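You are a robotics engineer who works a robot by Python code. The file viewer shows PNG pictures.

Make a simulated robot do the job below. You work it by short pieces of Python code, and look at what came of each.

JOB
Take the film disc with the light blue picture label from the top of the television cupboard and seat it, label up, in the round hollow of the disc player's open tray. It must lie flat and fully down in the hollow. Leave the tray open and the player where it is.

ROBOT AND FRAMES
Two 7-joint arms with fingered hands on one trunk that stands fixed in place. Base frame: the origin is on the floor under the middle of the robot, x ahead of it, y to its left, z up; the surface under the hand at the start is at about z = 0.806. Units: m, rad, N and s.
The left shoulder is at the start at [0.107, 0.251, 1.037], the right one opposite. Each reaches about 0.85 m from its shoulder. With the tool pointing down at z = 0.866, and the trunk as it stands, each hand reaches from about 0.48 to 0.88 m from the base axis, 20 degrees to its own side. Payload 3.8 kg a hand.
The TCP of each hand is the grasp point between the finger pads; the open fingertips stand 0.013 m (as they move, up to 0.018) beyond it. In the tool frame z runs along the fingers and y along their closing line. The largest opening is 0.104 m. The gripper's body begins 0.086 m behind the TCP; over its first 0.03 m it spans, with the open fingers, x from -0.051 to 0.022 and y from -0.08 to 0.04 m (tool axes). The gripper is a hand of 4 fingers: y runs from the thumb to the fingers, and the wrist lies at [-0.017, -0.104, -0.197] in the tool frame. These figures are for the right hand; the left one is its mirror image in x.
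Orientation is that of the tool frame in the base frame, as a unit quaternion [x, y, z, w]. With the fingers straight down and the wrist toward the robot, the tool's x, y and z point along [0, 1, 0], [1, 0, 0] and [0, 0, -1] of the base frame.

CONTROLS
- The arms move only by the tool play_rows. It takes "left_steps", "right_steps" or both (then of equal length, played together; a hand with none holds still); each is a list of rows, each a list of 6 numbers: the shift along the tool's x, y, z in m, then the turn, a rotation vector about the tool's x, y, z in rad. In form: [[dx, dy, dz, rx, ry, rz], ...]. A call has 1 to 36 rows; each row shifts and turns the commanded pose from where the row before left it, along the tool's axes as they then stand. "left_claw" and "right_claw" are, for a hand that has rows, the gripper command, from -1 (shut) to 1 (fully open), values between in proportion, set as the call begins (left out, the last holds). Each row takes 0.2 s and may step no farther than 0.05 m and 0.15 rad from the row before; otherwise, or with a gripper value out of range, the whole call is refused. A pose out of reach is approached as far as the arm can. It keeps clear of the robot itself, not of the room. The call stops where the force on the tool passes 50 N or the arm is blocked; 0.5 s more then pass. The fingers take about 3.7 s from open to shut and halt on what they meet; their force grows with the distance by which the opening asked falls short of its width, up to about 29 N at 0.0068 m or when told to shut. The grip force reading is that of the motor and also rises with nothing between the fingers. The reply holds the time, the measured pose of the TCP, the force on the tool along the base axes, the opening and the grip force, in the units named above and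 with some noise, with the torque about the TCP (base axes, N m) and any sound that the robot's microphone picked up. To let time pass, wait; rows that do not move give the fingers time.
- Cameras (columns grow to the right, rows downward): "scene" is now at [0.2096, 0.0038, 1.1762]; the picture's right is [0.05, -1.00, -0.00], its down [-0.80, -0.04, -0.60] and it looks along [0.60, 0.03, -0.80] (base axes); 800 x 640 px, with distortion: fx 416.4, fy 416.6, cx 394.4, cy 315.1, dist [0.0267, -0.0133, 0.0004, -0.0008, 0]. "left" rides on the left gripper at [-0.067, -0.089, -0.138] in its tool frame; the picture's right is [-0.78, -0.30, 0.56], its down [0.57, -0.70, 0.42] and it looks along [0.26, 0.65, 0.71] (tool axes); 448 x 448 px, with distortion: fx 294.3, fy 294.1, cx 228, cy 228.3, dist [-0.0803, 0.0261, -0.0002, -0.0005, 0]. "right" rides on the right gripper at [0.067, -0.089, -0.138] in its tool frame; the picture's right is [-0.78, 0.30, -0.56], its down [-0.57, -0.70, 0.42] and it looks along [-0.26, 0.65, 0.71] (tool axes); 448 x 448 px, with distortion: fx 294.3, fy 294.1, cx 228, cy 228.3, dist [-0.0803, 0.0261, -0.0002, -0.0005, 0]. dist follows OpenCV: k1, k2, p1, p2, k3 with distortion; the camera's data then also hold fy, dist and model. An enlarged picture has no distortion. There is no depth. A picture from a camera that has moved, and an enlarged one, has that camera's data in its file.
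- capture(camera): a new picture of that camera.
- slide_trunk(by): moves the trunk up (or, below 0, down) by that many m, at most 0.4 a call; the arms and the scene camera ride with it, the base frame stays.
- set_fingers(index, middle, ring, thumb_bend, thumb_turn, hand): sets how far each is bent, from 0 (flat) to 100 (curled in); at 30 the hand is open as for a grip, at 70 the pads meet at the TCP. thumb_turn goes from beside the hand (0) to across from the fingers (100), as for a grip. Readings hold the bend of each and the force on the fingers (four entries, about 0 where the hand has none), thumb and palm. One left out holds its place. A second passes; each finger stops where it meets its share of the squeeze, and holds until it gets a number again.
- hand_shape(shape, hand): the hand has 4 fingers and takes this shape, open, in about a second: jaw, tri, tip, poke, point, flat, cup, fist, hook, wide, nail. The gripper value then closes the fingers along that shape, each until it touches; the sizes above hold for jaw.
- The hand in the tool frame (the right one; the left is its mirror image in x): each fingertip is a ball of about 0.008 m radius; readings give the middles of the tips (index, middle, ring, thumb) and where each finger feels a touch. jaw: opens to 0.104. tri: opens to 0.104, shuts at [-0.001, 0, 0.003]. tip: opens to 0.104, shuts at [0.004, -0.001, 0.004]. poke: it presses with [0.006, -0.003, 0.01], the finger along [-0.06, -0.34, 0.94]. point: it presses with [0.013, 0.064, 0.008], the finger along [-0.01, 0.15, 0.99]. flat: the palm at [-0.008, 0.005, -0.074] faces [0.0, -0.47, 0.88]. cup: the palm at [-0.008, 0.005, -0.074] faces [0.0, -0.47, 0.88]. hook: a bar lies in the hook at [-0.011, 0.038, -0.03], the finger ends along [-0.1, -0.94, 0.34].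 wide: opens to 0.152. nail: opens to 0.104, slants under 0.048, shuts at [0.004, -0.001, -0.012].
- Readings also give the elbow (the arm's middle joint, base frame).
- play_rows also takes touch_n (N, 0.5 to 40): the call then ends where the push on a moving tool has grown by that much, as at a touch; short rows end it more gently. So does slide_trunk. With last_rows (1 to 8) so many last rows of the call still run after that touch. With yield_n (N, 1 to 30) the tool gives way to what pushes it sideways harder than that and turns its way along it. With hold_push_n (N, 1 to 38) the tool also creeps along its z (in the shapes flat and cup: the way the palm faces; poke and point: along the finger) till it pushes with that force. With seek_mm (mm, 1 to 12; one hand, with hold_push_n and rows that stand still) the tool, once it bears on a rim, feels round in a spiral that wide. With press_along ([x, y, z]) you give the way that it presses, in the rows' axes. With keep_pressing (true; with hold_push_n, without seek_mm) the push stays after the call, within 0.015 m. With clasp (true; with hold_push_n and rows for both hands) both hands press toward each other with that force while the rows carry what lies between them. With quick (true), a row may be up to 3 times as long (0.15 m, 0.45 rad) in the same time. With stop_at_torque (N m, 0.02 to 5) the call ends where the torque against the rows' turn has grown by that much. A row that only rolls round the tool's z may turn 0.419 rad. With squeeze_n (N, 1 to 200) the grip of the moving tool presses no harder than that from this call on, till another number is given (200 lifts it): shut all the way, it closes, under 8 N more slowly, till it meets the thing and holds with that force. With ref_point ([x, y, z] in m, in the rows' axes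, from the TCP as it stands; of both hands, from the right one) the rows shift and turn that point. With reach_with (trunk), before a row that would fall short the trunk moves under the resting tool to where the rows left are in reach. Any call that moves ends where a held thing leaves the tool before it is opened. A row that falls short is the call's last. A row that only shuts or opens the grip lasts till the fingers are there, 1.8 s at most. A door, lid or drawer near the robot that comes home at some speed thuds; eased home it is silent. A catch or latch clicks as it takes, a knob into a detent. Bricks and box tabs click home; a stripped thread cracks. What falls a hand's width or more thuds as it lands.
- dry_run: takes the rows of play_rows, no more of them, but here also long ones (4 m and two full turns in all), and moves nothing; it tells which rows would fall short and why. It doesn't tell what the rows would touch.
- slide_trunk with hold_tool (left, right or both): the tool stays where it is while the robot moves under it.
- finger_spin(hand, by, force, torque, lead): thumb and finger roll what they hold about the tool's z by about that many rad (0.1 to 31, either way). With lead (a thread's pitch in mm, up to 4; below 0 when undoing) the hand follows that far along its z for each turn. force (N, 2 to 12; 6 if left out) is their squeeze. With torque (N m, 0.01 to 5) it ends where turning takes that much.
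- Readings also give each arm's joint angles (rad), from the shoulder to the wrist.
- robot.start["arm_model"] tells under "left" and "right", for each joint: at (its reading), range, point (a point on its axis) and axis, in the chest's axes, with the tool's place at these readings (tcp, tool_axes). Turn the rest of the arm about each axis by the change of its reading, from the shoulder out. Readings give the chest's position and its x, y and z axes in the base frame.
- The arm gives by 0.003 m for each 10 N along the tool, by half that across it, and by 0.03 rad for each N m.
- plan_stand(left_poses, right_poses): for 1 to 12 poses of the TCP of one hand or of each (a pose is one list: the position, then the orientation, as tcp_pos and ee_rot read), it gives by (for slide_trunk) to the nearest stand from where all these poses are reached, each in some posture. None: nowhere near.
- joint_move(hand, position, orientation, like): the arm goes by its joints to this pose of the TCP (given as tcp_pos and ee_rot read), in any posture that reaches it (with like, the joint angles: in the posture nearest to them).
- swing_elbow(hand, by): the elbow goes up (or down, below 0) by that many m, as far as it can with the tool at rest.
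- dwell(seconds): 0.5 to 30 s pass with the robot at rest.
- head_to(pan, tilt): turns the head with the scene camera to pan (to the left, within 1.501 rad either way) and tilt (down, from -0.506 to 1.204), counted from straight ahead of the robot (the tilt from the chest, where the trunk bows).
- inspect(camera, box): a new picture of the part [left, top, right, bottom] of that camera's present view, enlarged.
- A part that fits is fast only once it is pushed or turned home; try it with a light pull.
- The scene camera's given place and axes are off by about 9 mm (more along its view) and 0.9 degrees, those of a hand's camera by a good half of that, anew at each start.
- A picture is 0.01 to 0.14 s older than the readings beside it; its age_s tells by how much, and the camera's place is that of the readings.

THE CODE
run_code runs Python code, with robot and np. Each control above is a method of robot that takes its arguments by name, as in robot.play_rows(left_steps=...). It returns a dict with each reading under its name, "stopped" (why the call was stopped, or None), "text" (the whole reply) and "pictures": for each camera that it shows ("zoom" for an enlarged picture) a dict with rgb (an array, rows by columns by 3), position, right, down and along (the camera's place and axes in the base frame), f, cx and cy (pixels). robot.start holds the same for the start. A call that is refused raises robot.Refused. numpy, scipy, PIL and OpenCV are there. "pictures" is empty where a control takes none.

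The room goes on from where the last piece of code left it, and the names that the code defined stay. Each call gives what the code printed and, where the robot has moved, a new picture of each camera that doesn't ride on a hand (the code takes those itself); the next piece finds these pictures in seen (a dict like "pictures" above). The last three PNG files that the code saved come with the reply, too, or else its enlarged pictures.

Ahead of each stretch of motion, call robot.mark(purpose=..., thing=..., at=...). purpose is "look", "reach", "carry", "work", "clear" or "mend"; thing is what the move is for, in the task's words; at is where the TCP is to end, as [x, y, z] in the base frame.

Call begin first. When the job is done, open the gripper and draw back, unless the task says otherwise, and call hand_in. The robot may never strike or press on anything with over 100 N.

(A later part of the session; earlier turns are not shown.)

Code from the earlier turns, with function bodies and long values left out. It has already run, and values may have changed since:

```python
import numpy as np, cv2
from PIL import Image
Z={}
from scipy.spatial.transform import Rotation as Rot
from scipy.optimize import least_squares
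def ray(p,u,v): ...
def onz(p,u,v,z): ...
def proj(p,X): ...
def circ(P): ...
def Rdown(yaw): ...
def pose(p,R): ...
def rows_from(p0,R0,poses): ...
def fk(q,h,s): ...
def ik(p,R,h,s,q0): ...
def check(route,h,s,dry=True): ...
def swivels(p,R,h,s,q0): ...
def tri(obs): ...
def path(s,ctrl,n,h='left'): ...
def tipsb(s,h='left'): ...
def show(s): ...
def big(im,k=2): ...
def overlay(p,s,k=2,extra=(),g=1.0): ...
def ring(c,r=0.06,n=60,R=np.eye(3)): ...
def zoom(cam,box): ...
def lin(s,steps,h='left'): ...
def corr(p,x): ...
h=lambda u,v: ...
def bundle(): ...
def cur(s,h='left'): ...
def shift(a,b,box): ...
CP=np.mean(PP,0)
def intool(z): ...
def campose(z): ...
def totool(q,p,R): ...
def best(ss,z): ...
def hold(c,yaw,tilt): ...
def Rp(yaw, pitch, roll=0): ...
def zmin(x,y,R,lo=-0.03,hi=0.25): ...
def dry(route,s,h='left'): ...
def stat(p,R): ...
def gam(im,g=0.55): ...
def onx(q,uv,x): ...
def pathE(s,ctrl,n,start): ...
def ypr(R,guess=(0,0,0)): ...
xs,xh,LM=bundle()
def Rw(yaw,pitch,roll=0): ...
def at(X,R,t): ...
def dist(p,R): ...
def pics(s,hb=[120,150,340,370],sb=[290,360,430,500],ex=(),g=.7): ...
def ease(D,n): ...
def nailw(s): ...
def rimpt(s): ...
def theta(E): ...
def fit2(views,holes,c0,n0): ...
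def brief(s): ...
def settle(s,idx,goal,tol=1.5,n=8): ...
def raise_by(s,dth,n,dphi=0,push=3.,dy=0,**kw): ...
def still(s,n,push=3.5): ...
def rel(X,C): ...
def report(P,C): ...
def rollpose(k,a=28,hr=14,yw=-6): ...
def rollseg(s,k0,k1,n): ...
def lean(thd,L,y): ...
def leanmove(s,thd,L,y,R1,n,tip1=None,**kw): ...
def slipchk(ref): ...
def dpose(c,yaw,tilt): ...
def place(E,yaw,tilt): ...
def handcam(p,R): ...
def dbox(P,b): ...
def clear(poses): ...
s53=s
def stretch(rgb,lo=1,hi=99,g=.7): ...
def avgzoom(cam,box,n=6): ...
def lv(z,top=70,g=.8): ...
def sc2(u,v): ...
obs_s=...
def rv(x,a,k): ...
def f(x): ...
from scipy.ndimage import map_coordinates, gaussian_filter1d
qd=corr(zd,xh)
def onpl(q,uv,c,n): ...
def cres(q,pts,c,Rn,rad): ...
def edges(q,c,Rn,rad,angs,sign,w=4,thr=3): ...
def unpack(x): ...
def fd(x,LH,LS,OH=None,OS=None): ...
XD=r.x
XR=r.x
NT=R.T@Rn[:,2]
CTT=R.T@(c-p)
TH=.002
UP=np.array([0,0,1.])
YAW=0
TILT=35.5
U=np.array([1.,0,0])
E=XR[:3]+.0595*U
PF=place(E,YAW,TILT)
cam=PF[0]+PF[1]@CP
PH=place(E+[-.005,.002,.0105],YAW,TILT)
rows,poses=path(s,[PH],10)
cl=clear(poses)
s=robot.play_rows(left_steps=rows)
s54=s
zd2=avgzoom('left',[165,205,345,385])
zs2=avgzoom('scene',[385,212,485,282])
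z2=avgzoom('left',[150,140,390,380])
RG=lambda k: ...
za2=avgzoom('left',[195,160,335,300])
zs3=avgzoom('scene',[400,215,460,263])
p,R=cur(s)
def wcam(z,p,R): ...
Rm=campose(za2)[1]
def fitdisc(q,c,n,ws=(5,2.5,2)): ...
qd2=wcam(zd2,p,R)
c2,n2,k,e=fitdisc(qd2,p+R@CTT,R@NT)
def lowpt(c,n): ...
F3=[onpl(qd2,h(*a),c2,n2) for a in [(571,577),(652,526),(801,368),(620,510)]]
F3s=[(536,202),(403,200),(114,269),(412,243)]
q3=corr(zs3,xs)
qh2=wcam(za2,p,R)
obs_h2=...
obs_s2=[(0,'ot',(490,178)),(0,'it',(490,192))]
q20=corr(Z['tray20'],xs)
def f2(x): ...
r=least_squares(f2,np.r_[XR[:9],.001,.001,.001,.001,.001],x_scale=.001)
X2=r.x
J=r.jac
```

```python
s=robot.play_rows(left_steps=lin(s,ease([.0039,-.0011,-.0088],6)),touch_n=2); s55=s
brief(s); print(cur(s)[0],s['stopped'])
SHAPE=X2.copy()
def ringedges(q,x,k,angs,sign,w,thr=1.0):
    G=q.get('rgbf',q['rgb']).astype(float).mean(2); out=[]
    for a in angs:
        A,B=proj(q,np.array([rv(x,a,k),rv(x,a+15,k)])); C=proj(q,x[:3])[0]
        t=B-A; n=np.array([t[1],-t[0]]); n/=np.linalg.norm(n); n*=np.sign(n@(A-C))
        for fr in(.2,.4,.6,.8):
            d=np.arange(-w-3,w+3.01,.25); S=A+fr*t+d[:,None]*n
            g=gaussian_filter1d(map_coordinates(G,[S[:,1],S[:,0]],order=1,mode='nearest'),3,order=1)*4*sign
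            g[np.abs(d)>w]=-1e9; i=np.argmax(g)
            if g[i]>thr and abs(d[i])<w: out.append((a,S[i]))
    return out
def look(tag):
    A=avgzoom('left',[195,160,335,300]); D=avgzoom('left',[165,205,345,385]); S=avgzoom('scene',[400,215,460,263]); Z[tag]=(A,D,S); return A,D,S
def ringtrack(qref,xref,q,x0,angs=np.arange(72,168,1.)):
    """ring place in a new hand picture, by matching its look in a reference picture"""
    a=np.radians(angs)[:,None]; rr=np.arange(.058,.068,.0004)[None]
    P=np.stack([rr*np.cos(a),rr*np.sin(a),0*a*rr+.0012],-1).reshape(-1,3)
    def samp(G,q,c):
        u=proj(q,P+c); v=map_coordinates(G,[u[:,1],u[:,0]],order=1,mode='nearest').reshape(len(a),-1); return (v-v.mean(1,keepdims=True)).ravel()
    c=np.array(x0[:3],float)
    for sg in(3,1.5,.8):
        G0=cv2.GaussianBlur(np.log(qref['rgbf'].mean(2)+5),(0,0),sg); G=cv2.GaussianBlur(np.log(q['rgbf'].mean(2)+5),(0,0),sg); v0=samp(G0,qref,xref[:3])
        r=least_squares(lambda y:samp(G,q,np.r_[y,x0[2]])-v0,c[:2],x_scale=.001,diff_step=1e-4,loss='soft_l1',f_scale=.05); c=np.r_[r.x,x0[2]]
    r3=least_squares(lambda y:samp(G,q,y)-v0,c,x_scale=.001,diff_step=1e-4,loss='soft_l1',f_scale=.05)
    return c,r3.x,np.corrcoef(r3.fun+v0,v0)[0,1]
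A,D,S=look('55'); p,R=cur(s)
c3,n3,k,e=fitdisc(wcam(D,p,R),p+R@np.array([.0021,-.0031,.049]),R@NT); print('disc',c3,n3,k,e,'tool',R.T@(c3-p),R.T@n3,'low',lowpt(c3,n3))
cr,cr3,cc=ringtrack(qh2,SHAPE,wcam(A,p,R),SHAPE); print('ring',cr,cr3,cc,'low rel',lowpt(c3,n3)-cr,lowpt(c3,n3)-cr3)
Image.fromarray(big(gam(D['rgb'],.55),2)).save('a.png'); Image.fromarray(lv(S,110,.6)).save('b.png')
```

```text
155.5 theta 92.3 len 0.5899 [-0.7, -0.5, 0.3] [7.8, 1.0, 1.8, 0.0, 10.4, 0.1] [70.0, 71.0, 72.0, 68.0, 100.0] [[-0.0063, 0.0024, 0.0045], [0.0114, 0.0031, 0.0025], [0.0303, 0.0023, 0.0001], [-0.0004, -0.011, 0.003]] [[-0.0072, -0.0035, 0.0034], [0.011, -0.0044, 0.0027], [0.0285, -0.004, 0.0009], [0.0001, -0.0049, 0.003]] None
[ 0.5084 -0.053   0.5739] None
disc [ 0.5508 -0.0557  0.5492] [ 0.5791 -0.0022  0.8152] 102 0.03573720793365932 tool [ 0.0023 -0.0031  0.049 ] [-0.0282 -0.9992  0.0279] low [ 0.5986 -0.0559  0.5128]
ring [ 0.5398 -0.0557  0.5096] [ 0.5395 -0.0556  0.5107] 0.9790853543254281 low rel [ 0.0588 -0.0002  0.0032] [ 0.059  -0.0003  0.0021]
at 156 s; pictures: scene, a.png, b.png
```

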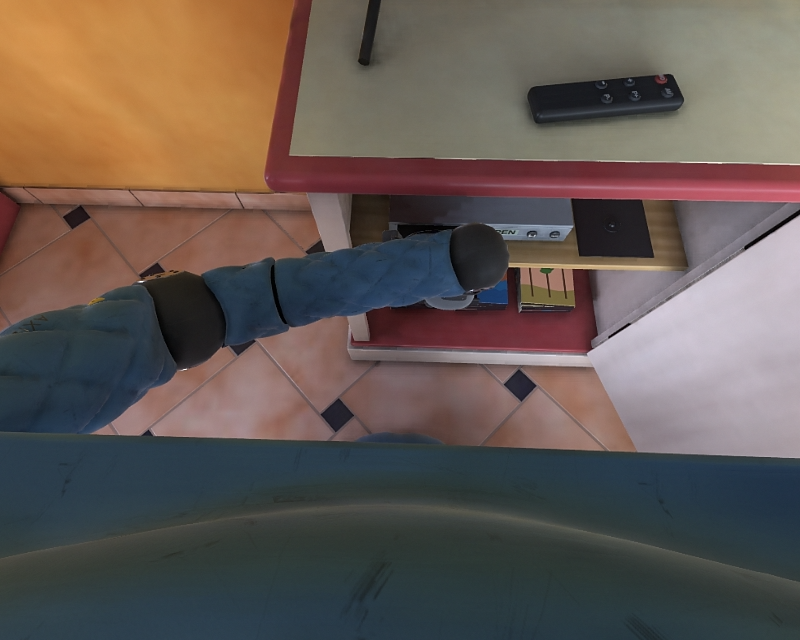

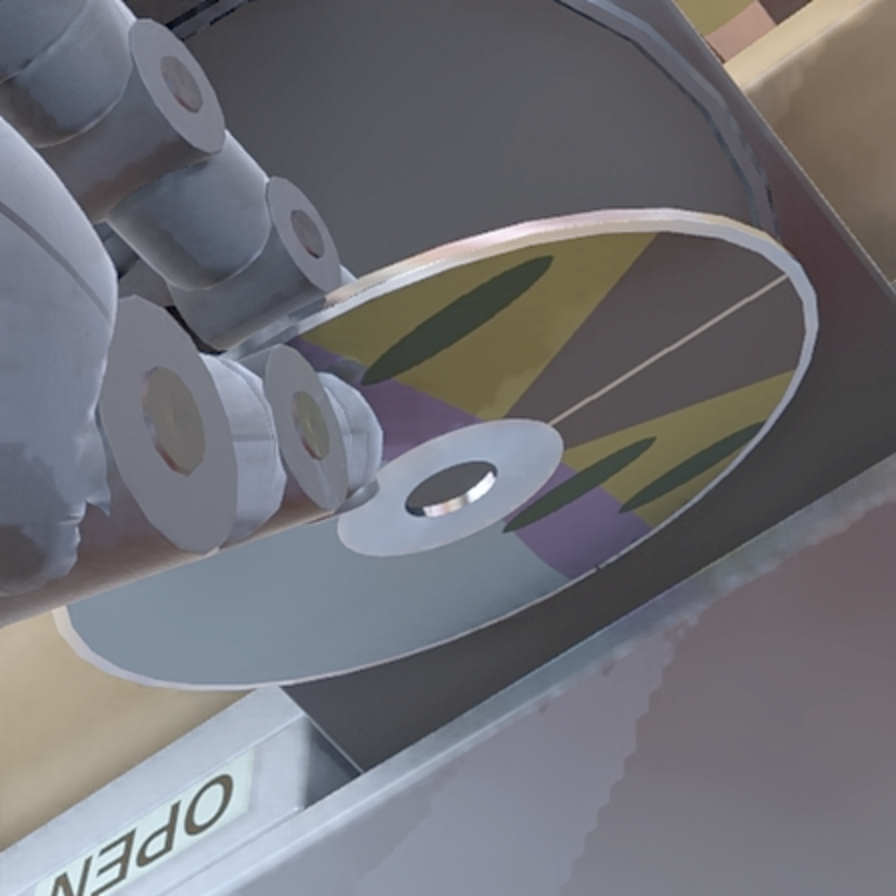

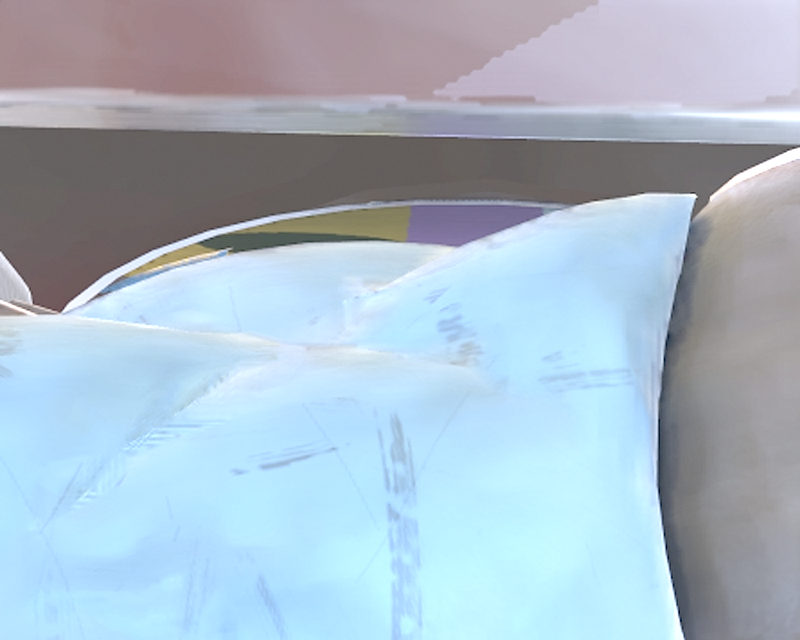

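```python
def state(tag,c0,n0,ws=(6,2.5,2),angs=np.arange(72,168,1.),save=True):
    A,D,S=look(tag); p,R=cur(s)
    c,n,k,e=fitdisc(wcam(D,p,R),c0,n0,ws); print('disc',c,n,'tilt %.1f'%np.degrees(np.arccos(n[2])),k,round(e,3),'tool',R.T@(c-p),R.T@n)
    cr,cr3,cc=ringtrack(qh2,SHAPE,wcam(A,p,R),SHAPE,angs); print('ring',cr,cr3,round(cc,3),'low rel',lowpt(c,n)-cr,lowpt(c,n)-cr3)
    if save: Image.fromarray(big(gam(D['rgb'],.55),2)).save('a.png'); Image.fromarray(lv(S,110,.6)).save('b.png')
    return c,n,cr,cr3
p,R=cur(s); ct3=R.T@(c3-p); nt3=R.T@n3
s=robot.play_rows(left_steps=lin(s,[[.0002,0,-.0013]]*2),touch_n=2); s56=s
brief(s); print(cur(s)[0],s['stopped'],s['left_elbow'] if 'left_elbow' in s else '')
p,R=cur(s); c4,n4,cr,cr3=state('56',p+R@ct3,R@nt3)
```

```text
156.2 theta 92.3 len 0.585 [0.1, 0.5, -0.3] [7.8, 1.1, 1.7, 0.0, 10.3, 0.0] [70.0, 71.0, 72.0, 68.0, 100.0] [[-0.0063, 0.0024, 0.0045], [0.0114, 0.0031, 0.0025], [0.0303, 0.0023, 0.0001], [-0.0004, -0.011, 0.003]] [[-0.0069, -0.0032, 0.0044], [0.0111, -0.0041, 0.0035], [0.0286, -0.0042, -0.0002], [-0.0007, -0.0047, 0.0029]] None
[ 0.5078 -0.0542  0.5684] None [0.3149, 0.2162, 0.7884]
disc [ 0.5505 -0.0569  0.5441] [0.5695 0.0009 0.822 ] tilt 34.7 100 0.067 tool [ 0.0023 -0.0036  0.049 ] [-0.0312 -0.9994  0.0161]
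ring [ 0.5382 -0.0562  0.5096] [ 0.5386 -0.0563  0.508 ] 0.979 low rel [ 0.0605 -0.0007 -0.0014] [ 0.0601 -0.0006  0.0003]
at 156 s; pictures: scene, a.png, b.png
```

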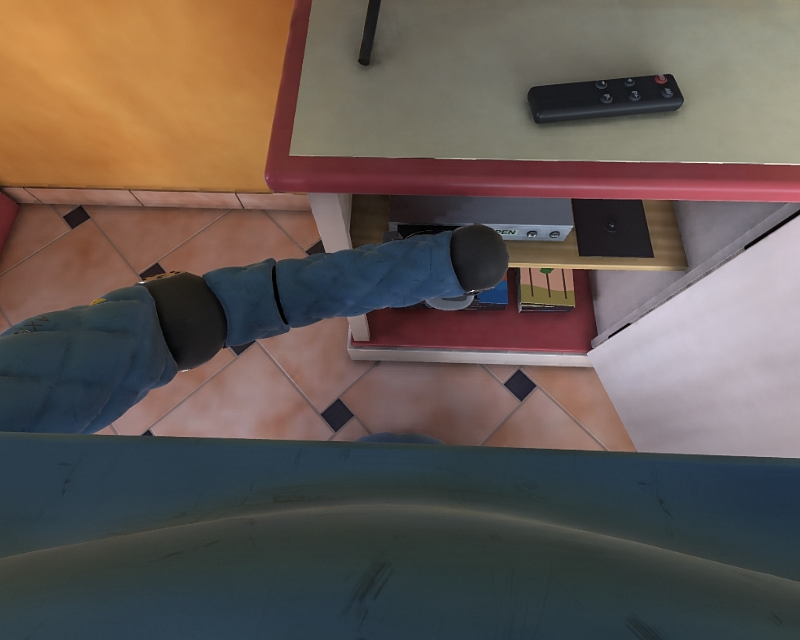

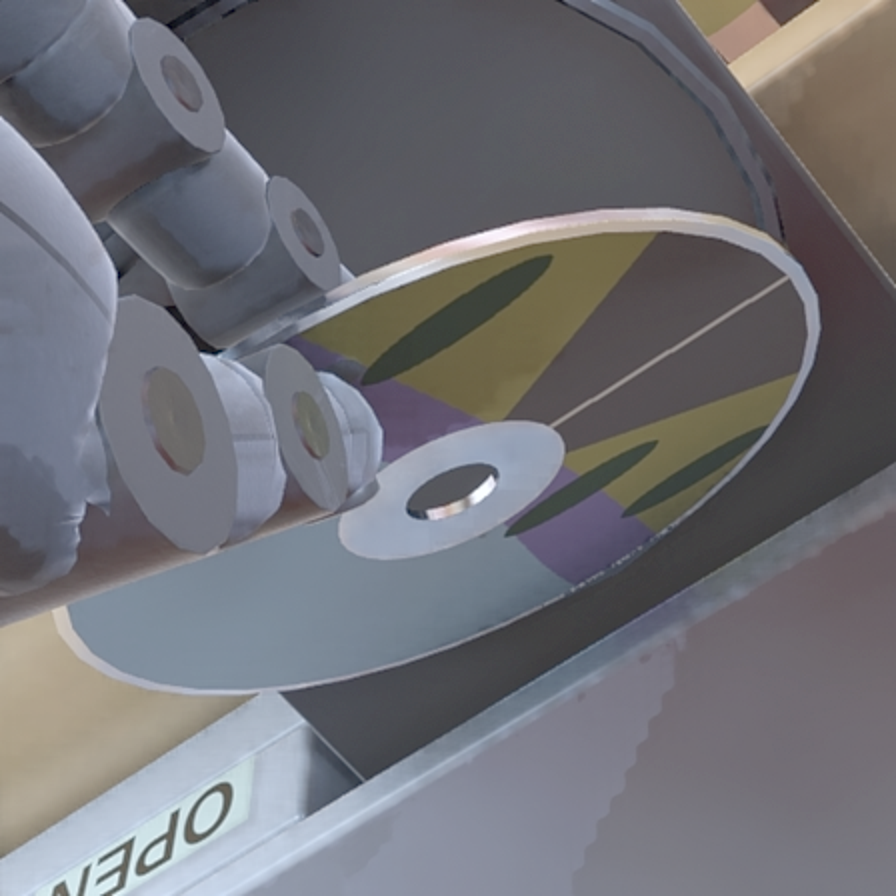

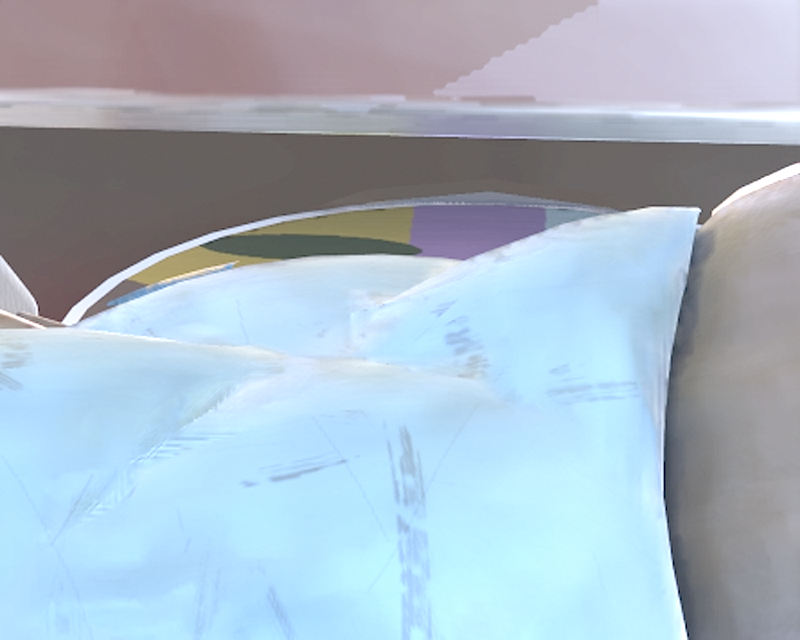

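```python
s=robot.set_fingers(thumb_bend=52,hand='left'); s57=s
brief(s); print(cur(s)[0],s['stopped'])
c5,n5,cr,cr3=state('57',c4,n4)
```

```text
157.4 theta 92.3 len 0.5852 [-0.4, 0.3, -0.7] [0.1, 0.0, 0.0, 0.0, 0.1, 0.0] [71.0, 71.0, 72.0, 60.0, 100.0] [[-0.007, 0.0002, 0.0032], [0.0114, 0.0031, 0.0025], [0.0303, 0.0023, 0.0001], [0.0038, -0.0318, 0.0027]] None None
[ 0.5078 -0.0544  0.5685] None
disc [ 0.5502 -0.0569  0.5492] [ 0.5973 -0.0229  0.8017] tilt 36.7 39 0.21 tool [ 0.002  -0.0076  0.046 ] [-0.0076 -0.9987  0.0506]
ring [ 0.5386 -0.0562  0.5096] [ 0.539  -0.0563  0.508 ] 0.971 low rel [ 0.0585 -0.0026  0.0021] [ 0.0581 -0.0025  0.0037]
at 157 s; pictures: scene, a.png, b.png
```

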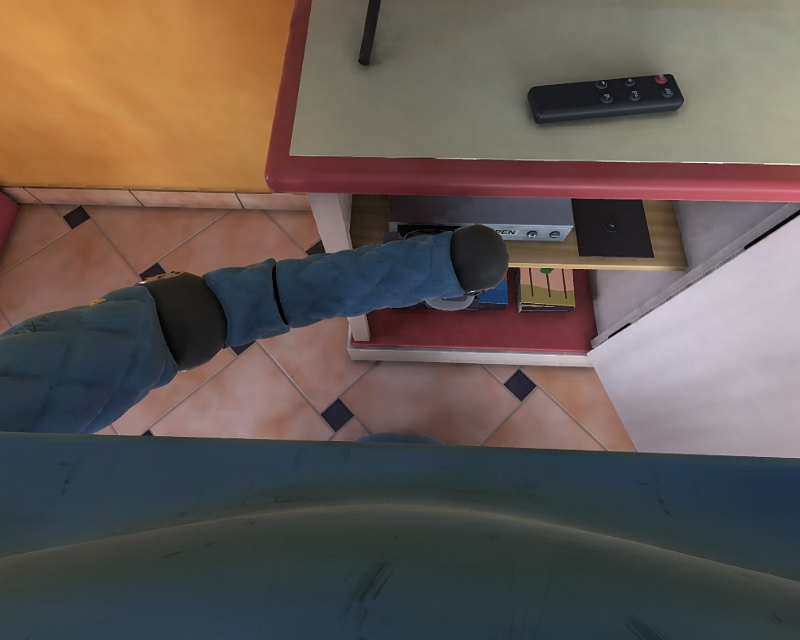

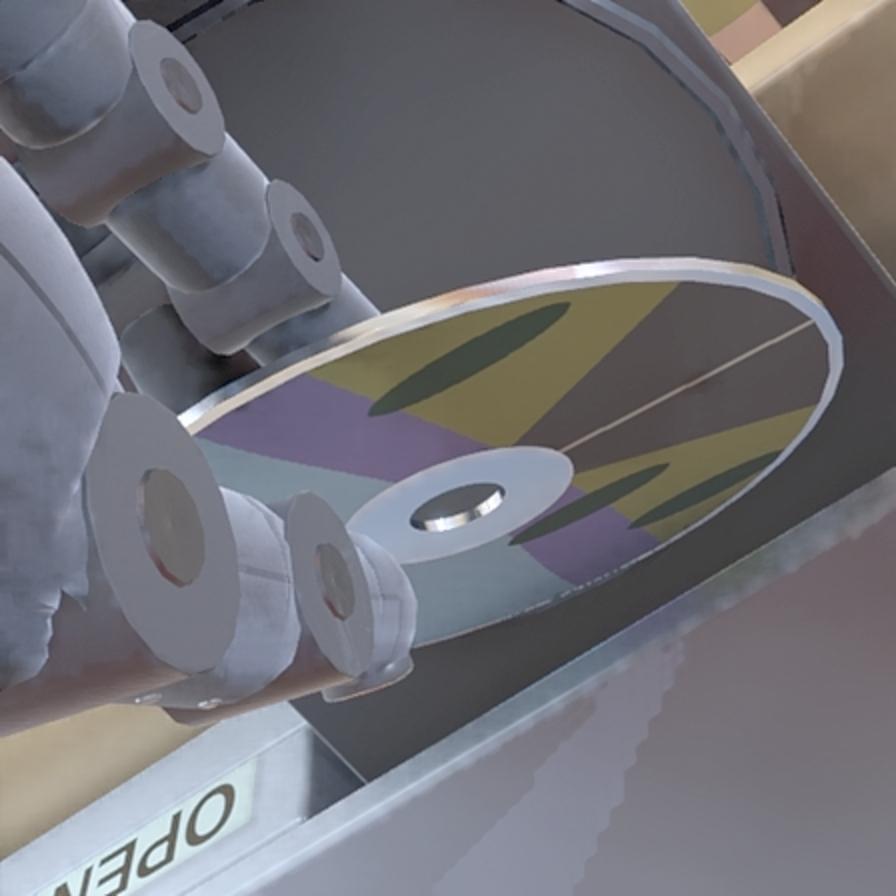

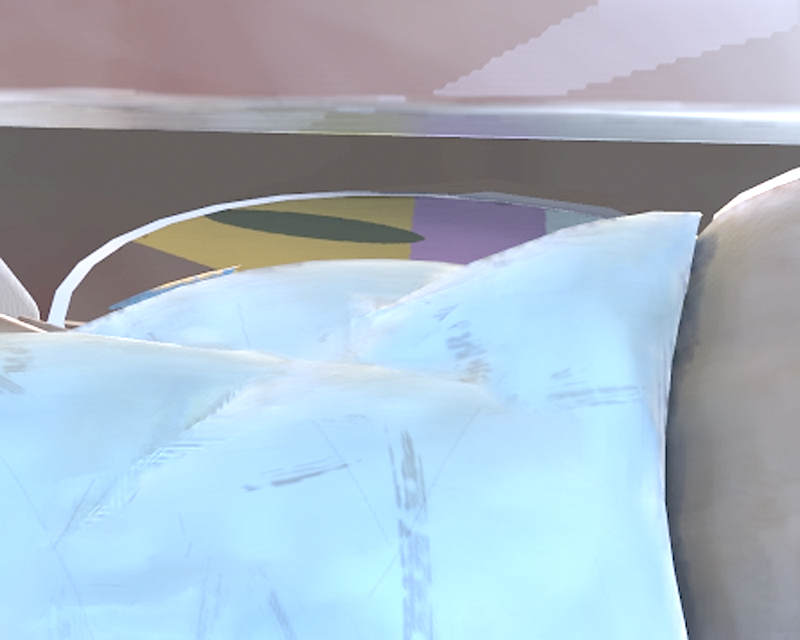

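```python
def manual(q,pts,c,n):
    R0=Rot.align_vectors([n],[[0,0,1]])[0].as_matrix(); un=lambda x:(x[:3],R0@Rot.from_rotvec([x[3],x[4],0]).as_matrix())
    r=least_squares(lambda x:cres(q,[h(*a) for a in pts],*un(x),.058),np.r_[c,.001,.001],x_scale=.001); c,Rn=un(r.x); return c,Rn[:,2]
p,R=cur(s); q=wcam(Z['57'][1],p,R)
c5,n5=manual(q,[(250,407),(300,377),(400,334),(500,304),(600,285),(680,283),(760,294),(812,323),(828,365),(812,408),(780,452),(700,515),(600,569),(500,612)],c4,n4)
c5,n5,cr,cr3=state('57',c5,n5,ws=(2.5,2),save=False)
T=tipsb(s); print('tips',T); print('tips below disc underside',(c5-TH*n5-T)@n5); print('tips radial in disc plane',np.linalg.norm((T-c5)-np.outer((T-c5)@n5,n5),axis=1))
print(s['text'])
zf=avgzoom('left',[130,170,280,320]); Image.fromarray(overlay(wcam(zf,p,R),s,g=.5)).save('a.png')
```

```text
disc [ 0.5538 -0.0578  0.5427] [ 0.5838 -0.0903  0.8069] tilt 36.2 66 0.046 tool [ 0.0029 -0.0042  0.0526] [ 0.0599 -0.9975  0.037 ]
ring [ 0.5386 -0.0562  0.5096] [ 0.539  -0.0563  0.5079] 0.971 low rel [ 0.0619 -0.0088 -0.004 ] [ 0.0615 -0.0087 -0.0023]
tips [[ 0.5105 -0.0474  0.5667]
 [ 0.5079 -0.0657  0.5643]
 [ 0.5059 -0.0846  0.5659]
 [ 0.5276 -0.0592  0.5933]]
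tips below disc underside [ 0.0049  0.0067  0.0048 -0.0277]
tips radial in disc plane [0.0501 0.0506 0.0592 0.0509]
time: 157.4
left_tcp_pos: [0.5078, -0.0544, 0.5685]
left_ee_rot: [-0.613, 0.634, -0.33, 0.336]
left_ft_force: [-0.4, 0.3, -0.7]
left_mean force: [-0.09, 0.05, -0.12]
left_torque: [0.0, -0.01, 0.0]
left_finger_gap: 0.0188
left_grip_force: 0.1
left_shape: fingers
left_bend: [71.0, 71.0, 72.0, 60.0, 100.0]
left_finger forces: [0.1, 0.0, 0.0, 0.0, 0.1, 0.0]
left_fingertips: [[-0.007, 0.0002, 0.0032], [0.0114, 0.0031, 0.0025], [0.0303, 0.0023, 0.0001], [0.0038, -0.0318, 0.0027]]
left_joint angles: [0.916, -0.024, -1.384, 1.41, 0.326, -1.515, -1.819]
left_elbow: [0.3149, 0.2162, 0.7884]
right_tcp_pos: [0.5483, -0.3096, 1.1892]
right_ee_rot: [0.675, 0.676, 0.212, 0.208]
right_ft_force: [-0.1, 0.1, -0.2]
right_mean force: [-0.04, 0.22, 0.2]
right_torque: [0.0, 0.03, 0.04]
right_finger_gap: 0.1039
right_grip_force: 0.0
right_shape: jaw
right_bend: [30.0, 30.0, 30.0, 30.0, 98.0]
right_finger forces: [0.0, 0.0, 0.1, 0.0, 0.0, 0.0]
right_fingertips: [[0.0118, 0.0592, 0.003], [-0.0104, 0.0608, 0.0036], [-0.0352, 0.0594, -0.0001], [0.0004, -0.0604, 0.0016]]
right_joint angles: [1.923, 1.049, -0.698, 2.103, -2.073, 1.641, -2.339]
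right_elbow: [0.2819, -0.5218, 1.0785]
trunk travel left (down, up): [-0.19, 0.566]
chest position: [0.0924, -0.0008, 1.0396]
chest axes: [[0.9712, 0.0003, -0.2382], [0.0, 1.0, 0.0014], [0.2382, -0.0014, 0.9712]]
head pan, tilt: [0.051, 1.197]
at 157 s; pictures: a.png
```

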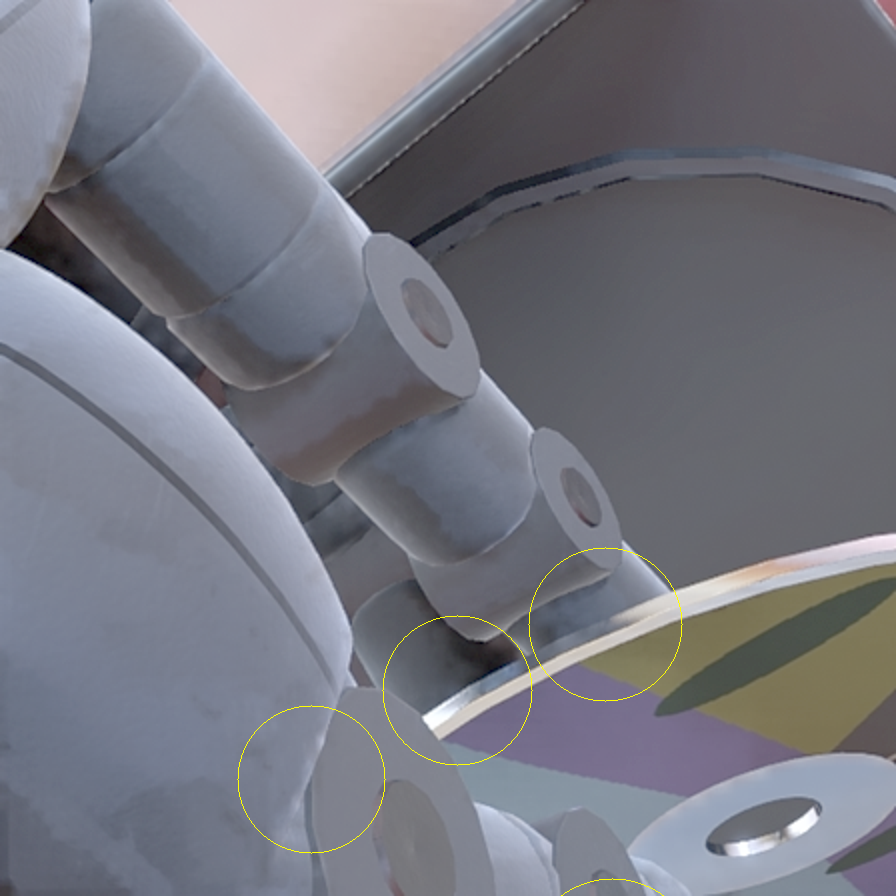

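```python
def onfloor(c,n,cr3,q):
    """slide the fitted disc along the view ray till its low point is on the hollow's floor"""
    d=c-q['position']; d/=np.linalg.norm(d); return c+d*(cr3[2]-lowpt(c,n)[2])/d[2]
def land(c,n,cr3):
    L=lowpt(c,n); u=np.r_[n[:2],0]/np.linalg.norm(n[:2]); return L-.06*u-cr3
def report(tag,c,n,cr3):
    p,R=cur(s); c=onfloor(c,n,cr3,wcam(Z[tag][1],p,R)); T=tipsb(s)[:3]
    print('lands at',land(c,n,cr3),'tips below',(c-TH*n-T)@n,'radial',np.linalg.norm((T-c)-np.outer((T-c)@n,n),axis=1)); return c
c5=report('57',c5,n5,cr3)
p,R=cur(s); ax=np.array([np.cos(np.radians(37)),0,-np.sin(np.radians(37))]); PT=np.array([.0025,-.0055,.003])
R2=Rot.from_rotvec(-.10*ax).as_matrix()@R; P2=at(p+R@PT-.007*ax,R2,PT)
rows,poses=path(s,[P2],6); print(clear(poses))
robot.mark(purpose='carry',thing='film disc with the light blue picture label',at=[0.478,-0.055,0.558])
s=robot.play_rows(left_steps=rows); s58=s
brief(s); print(cur(s)[0],P2[0],s['stopped'])
c6,n6,cr,cr3=state('58',c5,np.array([.59,0,.807]),ws=(10,6,4,2.5,2)); c6=report('58',c6,n6,cr3)
```

```text
lands at [0.0009 0.0013 0.    ] tips below [0.0058 0.0077 0.0058] radial [0.0476 0.0484 0.0576]
{('disc', 'tray'): 0.0, ('disc', 'player'): 0.008, ('disc', 'shelf'): 0.012, ('knuck', 'tray'): 0.014, ('cam', 'top'): 0.027, ('wrist', 'top'): 0.022}
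159.0 theta 91.9 len 0.5914 [-0.1, -0.2, -0.3] [0.2, 0.0, 0.1, 0.1, 0.0, 0.0] [71.0, 71.0, 72.0, 60.0, 100.0] [[-0.0066, 0.0007, 0.0031], [0.0114, 0.0031, 0.0025], [0.0303, 0.0023, 0.0001], [0.0038, -0.0318, 0.0027]] None None
[ 0.5038 -0.055   0.5738] [ 0.5021 -0.055   0.5725] None
disc [ 0.5517 -0.0576  0.5494] [0.5929 0.0216 0.805 ] tilt 36.4 74 0.072 tool [ 0.003  -0.0062  0.0533] [ 0.0478 -0.9978  0.0451]
ring [ 0.5399 -0.0571  0.5096] [ 0.5398 -0.0571  0.51  ] 0.943 low rel [0.0588 0.0012 0.0026] [0.0589 0.0012 0.0023]
lands at [ 0.0004 -0.002   0.    ] tips below [0.0066 0.0082 0.0066] radial [0.0534 0.0535 0.0615]
at 159 s; pictures: scene, a.png, b.png
```

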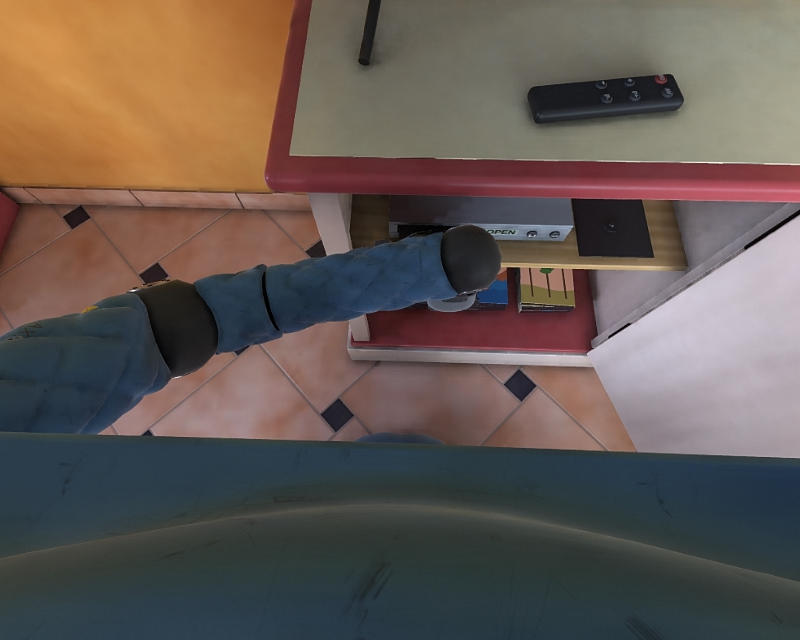

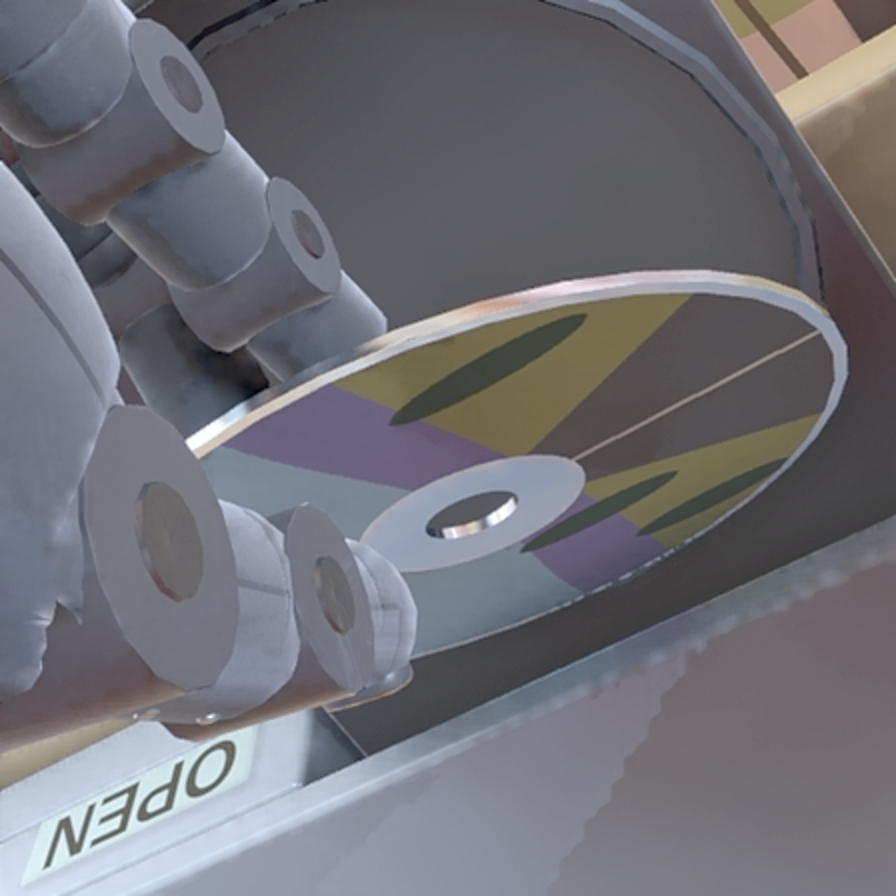

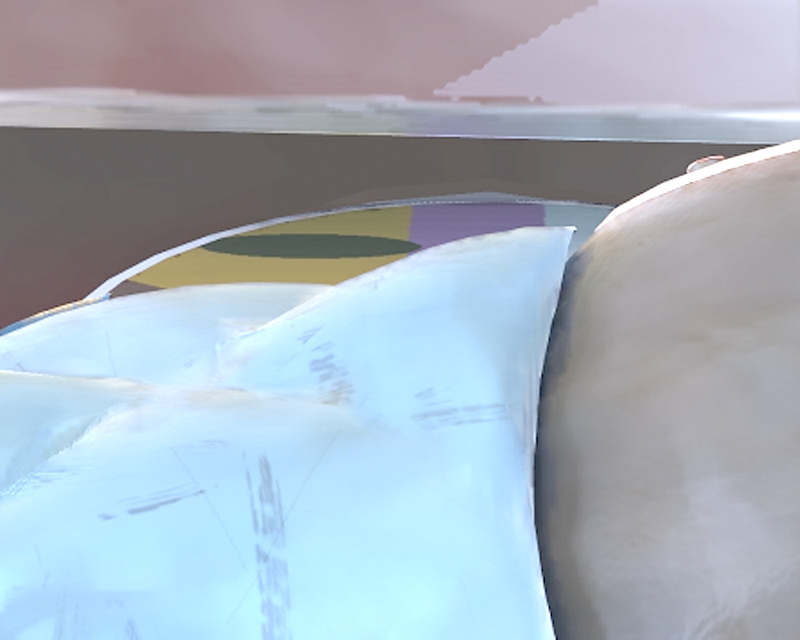

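```python
cA,RnA,_=unpack(XD)
ref=[(787,274),(553,425),(571,577),(652,526),(658,232),(801,368),(657,437),(503,529),(620,510),(554,258),(363,383)]
MOD=np.array([RnA.T@(onpl(qd,h(*a),cA,RnA[:,2])-cA) for a in ref]); print(np.round(np.linalg.norm(MOD,axis=1),4))
def pnp(tag,ss,pts,zf=None):
    p,R=cur(ss); q=wcam(Z[tag][1],p,R); uv=np.array([h(*a) for a in pts]); R0=R@cur(s53)[1].T@RnA
    cr,cr3,cc=ringtrack(qh2,SHAPE,wcam(Z[tag][0],p,R),SHAPE)
    for wz in (0,5000):
        def g(x):
            Rn=R0@Rot.from_rotvec(x[3:]).as_matrix()
            return np.r_[(proj(q,x[:3]+MOD@Rn.T)-uv).ravel(),wz*(lowpt(x[:3],Rn[:,2])[2]-cr3[2]-.0005)]
        r=least_squares(g,np.r_[p+R@CTT,.01,.01,.01],x_scale=.001,loss='soft_l1',f_scale=.5); Rn=R0@Rot.from_rotvec(r.x[3:]).as_matrix(); c=r.x[:3]
        print(tag,'c rel',c-cr3,'n',Rn[:,2],'low',lowpt(c,Rn[:,2])-cr3,'land',land(c,Rn[:,2],cr3),'rms',round(np.std(r.fun),2),'far mark y',round((c+Rn@MOD[2]-cr3)[1],4))
    return c,Rn,cr3
pnp('56',s56,[(790,277),(554,428),(574,585),(656,535),(657,231),(803,373),(659,441),(505,535),(622,517),(552,257),(361,384)])
pnp('57',s57,[(813,322),(561,453),(575,584),(658,541),(679,282),(811,407),(668,465),(509,544),(628,527),(570,305),(369,415)])
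c6,Rn6,cr3=pnp('58',s58,[(822,332),(573,461),(585,591),(668,548),(691,294),(816,416),(677,473),(520,551),(636,533),(586,316),(389,423)])
n6=Rn6[:,2]; T=tipsb(s)[:3]; print(T-cr3,(c6-TH*n6-T)@n6,np.linalg.norm((T-c6)-np.outer((T-c6)@n6,n6),axis=1))
```

```text
[0.0579 0.0181 0.0575 0.0577 0.0576 0.0591 0.0357 0.0229 0.0436 0.0544
 0.041 ]
56 c rel [ 0.0117 -0.0005  0.0365] n [0.5704 0.0033 0.8213] low [ 0.0598 -0.0002  0.0007] land [-0.0002 -0.0005  0.0007] rms 0.34 far mark y -0.0076
56 c rel [ 0.0118 -0.0005  0.0364] n [0.5701 0.0034 0.8216] low [ 0.06   -0.0002  0.0005] land [-0.     -0.0006  0.0005] rms 0.34 far mark y -0.0076
57 c rel [ 0.0134 -0.0015  0.0371] n [ 0.5909 -0.0871  0.802 ] low [ 0.0598 -0.0083 -0.0003] land [ 0.0005  0.0004 -0.0003] rms 1.07 far mark y -0.0081
57 c rel [ 0.0129 -0.0013  0.038 ] n [ 0.5918 -0.0873  0.8013] low [ 0.0593 -0.0081  0.0005] land [-0.0001  0.0006  0.0005] rms 1.16 far mark y -0.0079
58 c rel [ 0.0131 -0.0009  0.0371] n [0.5895 0.018  0.8076] low [0.0604 0.0006 0.0001] land [ 0.0004 -0.0013  0.0001] rms 1.22 far mark y -0.0077
58 c rel [ 0.0129 -0.0007  0.0375] n [0.5899 0.0175 0.8073] low [0.0601 0.0007 0.0005] land [ 0.0001 -0.0011  0.0005] rms 1.25 far mark y -0.0076
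[[-0.0341  0.0086  0.0611]
 [-0.0353 -0.0095  0.0605]
 [-0.0361 -0.0283  0.0636]] [0.0065 0.008  0.0063] [0.0528 0.0532 0.0614]
at 159 s; pictures: none, as the robot has not moved
```

```python
qt=intool(zf)
for nm,u in (('PIP',(428,312)),('DIP',(580,496))):
    print(nm,[onpl(qt,h(*u),np.array([x,0,0]),np.array([1.,0,0])) for x in(-.015,-.017,-.019)])
qb=corr(q20,np.r_[0,0,0,X2[11:14]]); p54,R54=cur(s54)
K=tri([(qb,*sc2(34,704)),(wcam(Z['h54b'],p54,R54),*h(385,33))]); print('plate corner',K,K-X2[:3])
p,R=cur(s); TMID=np.mean(np.array(s['left_fingertips'])[:2],0); L=lowpt(c6,n6); L[2]=cr3[2]
t0=p+R@TMID; print(t0,L,np.hypot(*(t0-L)[[0,2]]))
from scipy.interpolate import PchipInterpolator
key=[(np.hypot(*(t0-L)[[0,2]]),np.degrees(np.arctan2((t0-L)[2],-(t0-L)[0])),0,0,0),(.1185,30.5,.03,.5,.0004),(.1212,24,.04,3,.0007),(.1235,17.5,.04,5.5,.0007),(.129,15.2,.04,6.5,.0007),(.142,15.0,.04,6.5,.0007)]
kk=np.array(key); XY=np.c_[-kk[:,0]*np.cos(np.radians(kk[:,1])),kk[:,0]*np.sin(np.radians(kk[:,1]))]; sl=np.r_[0,np.cumsum(np.linalg.norm(np.diff(XY,axis=0),axis=1))]
n=16; u=np.arange(1,n+1)/n; u=.5*u+.5*(3*u**2-2*u**3); Q=PchipInterpolator(sl,kk)(u*sl[-1])
poses=[]
for rho,psi,ro,pi_,dy in Q:
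    Rk=Rot.from_euler('y',pi_,degrees=True).as_matrix()@Rot.from_rotvec(-ro*ax).as_matrix()@R
    poses.append(at([L[0]-rho*np.cos(np.radians(psi)),t0[1]+dy,L[2]+rho*np.sin(np.radians(psi))],Rk,TMID))
rows=rows_from(p,R,poses)
KN=np.array([[x,y,z] for x in(-.012,.012,.036) for y,z in((.003,.004),(.018,-.006),(.028,-.028),(.02,-.075))])
for P in poses[::3]: print(P[0],'lowest knuckle centre',np.round((KN@P[1].T+P[0])[np.argmin((KN@P[1].T+P[0])[:,2])],4))
print(clear(poses)); print(robot.dry_run(left_steps=rows)['text'])
```

```text
PIP [array([-0.015 ,  0.0192, -0.0291]), array([-0.017 ,  0.0149, -0.0332]), array([-0.019 ,  0.0106, -0.0373])]
DIP [array([-0.015 ,  0.0054, -0.01  ]), array([-0.017 ,  0.0017, -0.0148]), array([-0.019 , -0.0021, -0.0196])]
plate corner [0.4609 0.0111 0.5286] [-0.0789  0.0675  0.019 ]
[ 0.5052 -0.0575  0.5708] [ 0.6    -0.0564  0.51  ] 0.1126511105790687
[ 0.5015 -0.0548  0.574 ] lowest knuckle centre [ 0.486  -0.0443  0.5616]
[ 0.4939 -0.0544  0.5706] lowest knuckle centre [ 0.478  -0.0444  0.5583]
[ 0.4867 -0.0542  0.5602] lowest knuckle centre [ 0.4703 -0.0443  0.5486]
[ 0.4803 -0.0542  0.5493] lowest knuckle centre [ 0.4634 -0.0443  0.5383]
[ 0.4698 -0.0542  0.5478] lowest knuckle centre [ 0.4528 -0.0443  0.537 ]
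[ 0.4617 -0.0542  0.5498] lowest knuckle centre [ 0.4447 -0.0443  0.539 ]
{('disc', 'tray'): 0.0, ('disc', 'player'): 0.014, ('disc', 'shelf'): 0.0, ('knuck', 'tray'): -0.004, ('cam', 'top'): 0.034, ('wrist', 'top'): 0.026}
every row is in reach
left fingertips at the last pose, as now bent (base frame): [[0.462, -0.047, 0.546], [0.462, -0.065, 0.546], [0.462, -0.084, 0.55], [0.484, -0.054, 0.572]]
at 159 s; pictures: scene
```

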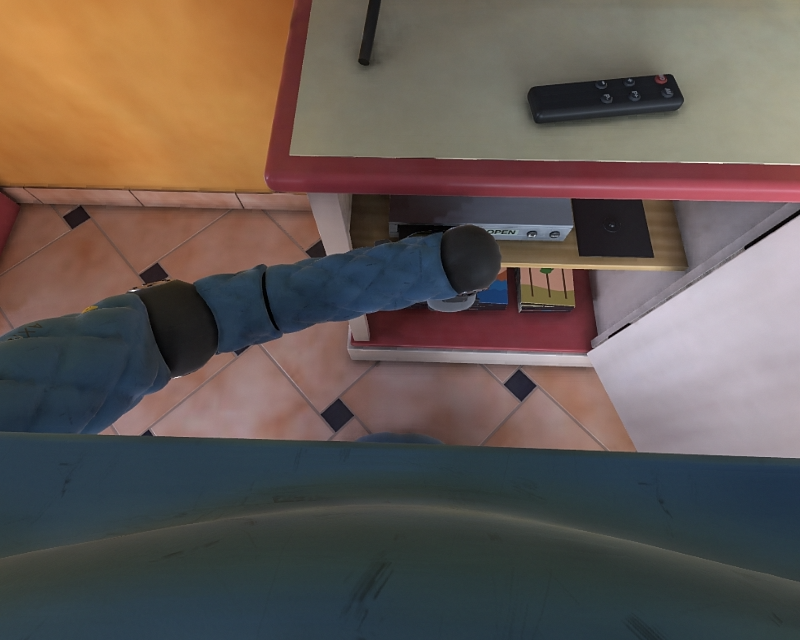

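```python
def spiral(key,n):
    p,R=cur(s); t0=p+R@TMID
    kk=np.array([(np.hypot(*(t0-L)[[0,2]]),np.degrees(np.arctan2((t0-L)[2],-(t0-L)[0])),0,0,0)]+key)
    XY=np.c_[-kk[:,0]*np.cos(np.radians(kk[:,1])),kk[:,0]*np.sin(np.radians(kk[:,1]))]; sl=np.r_[0,np.cumsum(np.linalg.norm(np.diff(XY,axis=0),axis=1))]
    u=np.arange(1,n+1)/n; u=.5*u+.5*(3*u**2-2*u**3); poses=[]
    for rho,psi,ro,pi_,dy in PchipInterpolator(sl,kk)(u*sl[-1]):
        Rk=Rot.from_euler('y',pi_,degrees=True).as_matrix()@Rot.from_rotvec(-ro*ax).as_matrix()@R
        poses.append(at([L[0]-rho*np.cos(np.radians(psi)),t0[1]+dy,L[2]+rho*np.sin(np.radians(psi))],Rk,TMID))
    return rows_from(p,R,poses),poses
rows,poses=spiral([(.1185,31,.03,.5,.0004),(.1212,26,.04,2,.0007),(.1225,22,.04,3,.0007)],10)
print(clear(poses))
s=robot.play_rows(left_steps=rows); s59=s
brief(s); print(cur(s)[0],poses[-1][0],s['stopped'],[l for l in s['text'].split('\n') if 'sound' in l])
t=np.radians(25); c7,n7,cr,cr3=state('59',L+[-.06*np.cos(t),0,.06*np.sin(t)+.002],np.array([np.sin(t),0,np.cos(t)]),ws=(10,6,4,2.5,2)); c7=report('59',c7,n7,cr3)
```

```text
{('disc', 'tray'): 0.0, ('disc', 'player'): 0.013, ('disc', 'shelf'): 0.0, ('knuck', 'tray'): 0.006, ('cam', 'top'): 0.034, ('wrist', 'top'): 0.026}
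161.4 theta 89.8 len 0.5753 [0.2, 0.8, -0.1] [0.1, 0.1, 0.1, 0.1, 0.1, 0.0] [71.0, 71.0, 72.0, 60.0, 100.0] [[-0.0066, 0.0007, 0.0031], [0.0114, 0.0031, 0.0025], [0.0303, 0.0023, 0.0001], [0.0039, -0.0335, 0.0032]] None None
[ 0.4835 -0.0547  0.5572] [ 0.4851 -0.0542  0.5588] None []
disc [ 0.3794 -0.0069  0.7043] [ 0.3221 -0.5919  0.7388] tilt 42.4 4 0.0 tool [-0.0411 -0.0597 -0.1718] [ 0.674  -0.7149 -0.1859]
ring [ 0.5389 -0.0568  0.5096] [ 0.5387 -0.0567  0.5102] 0.681 low rel [-0.1389  0.0121  0.1528] [-0.1387  0.012   0.1522]
lands at [-1.674  -0.9252  0.    ] tips below [0.0386 0.028  0.0143] radial [1.8703 1.8606 1.8513]
at 161 s; pictures: scene, a.png, b.png
```

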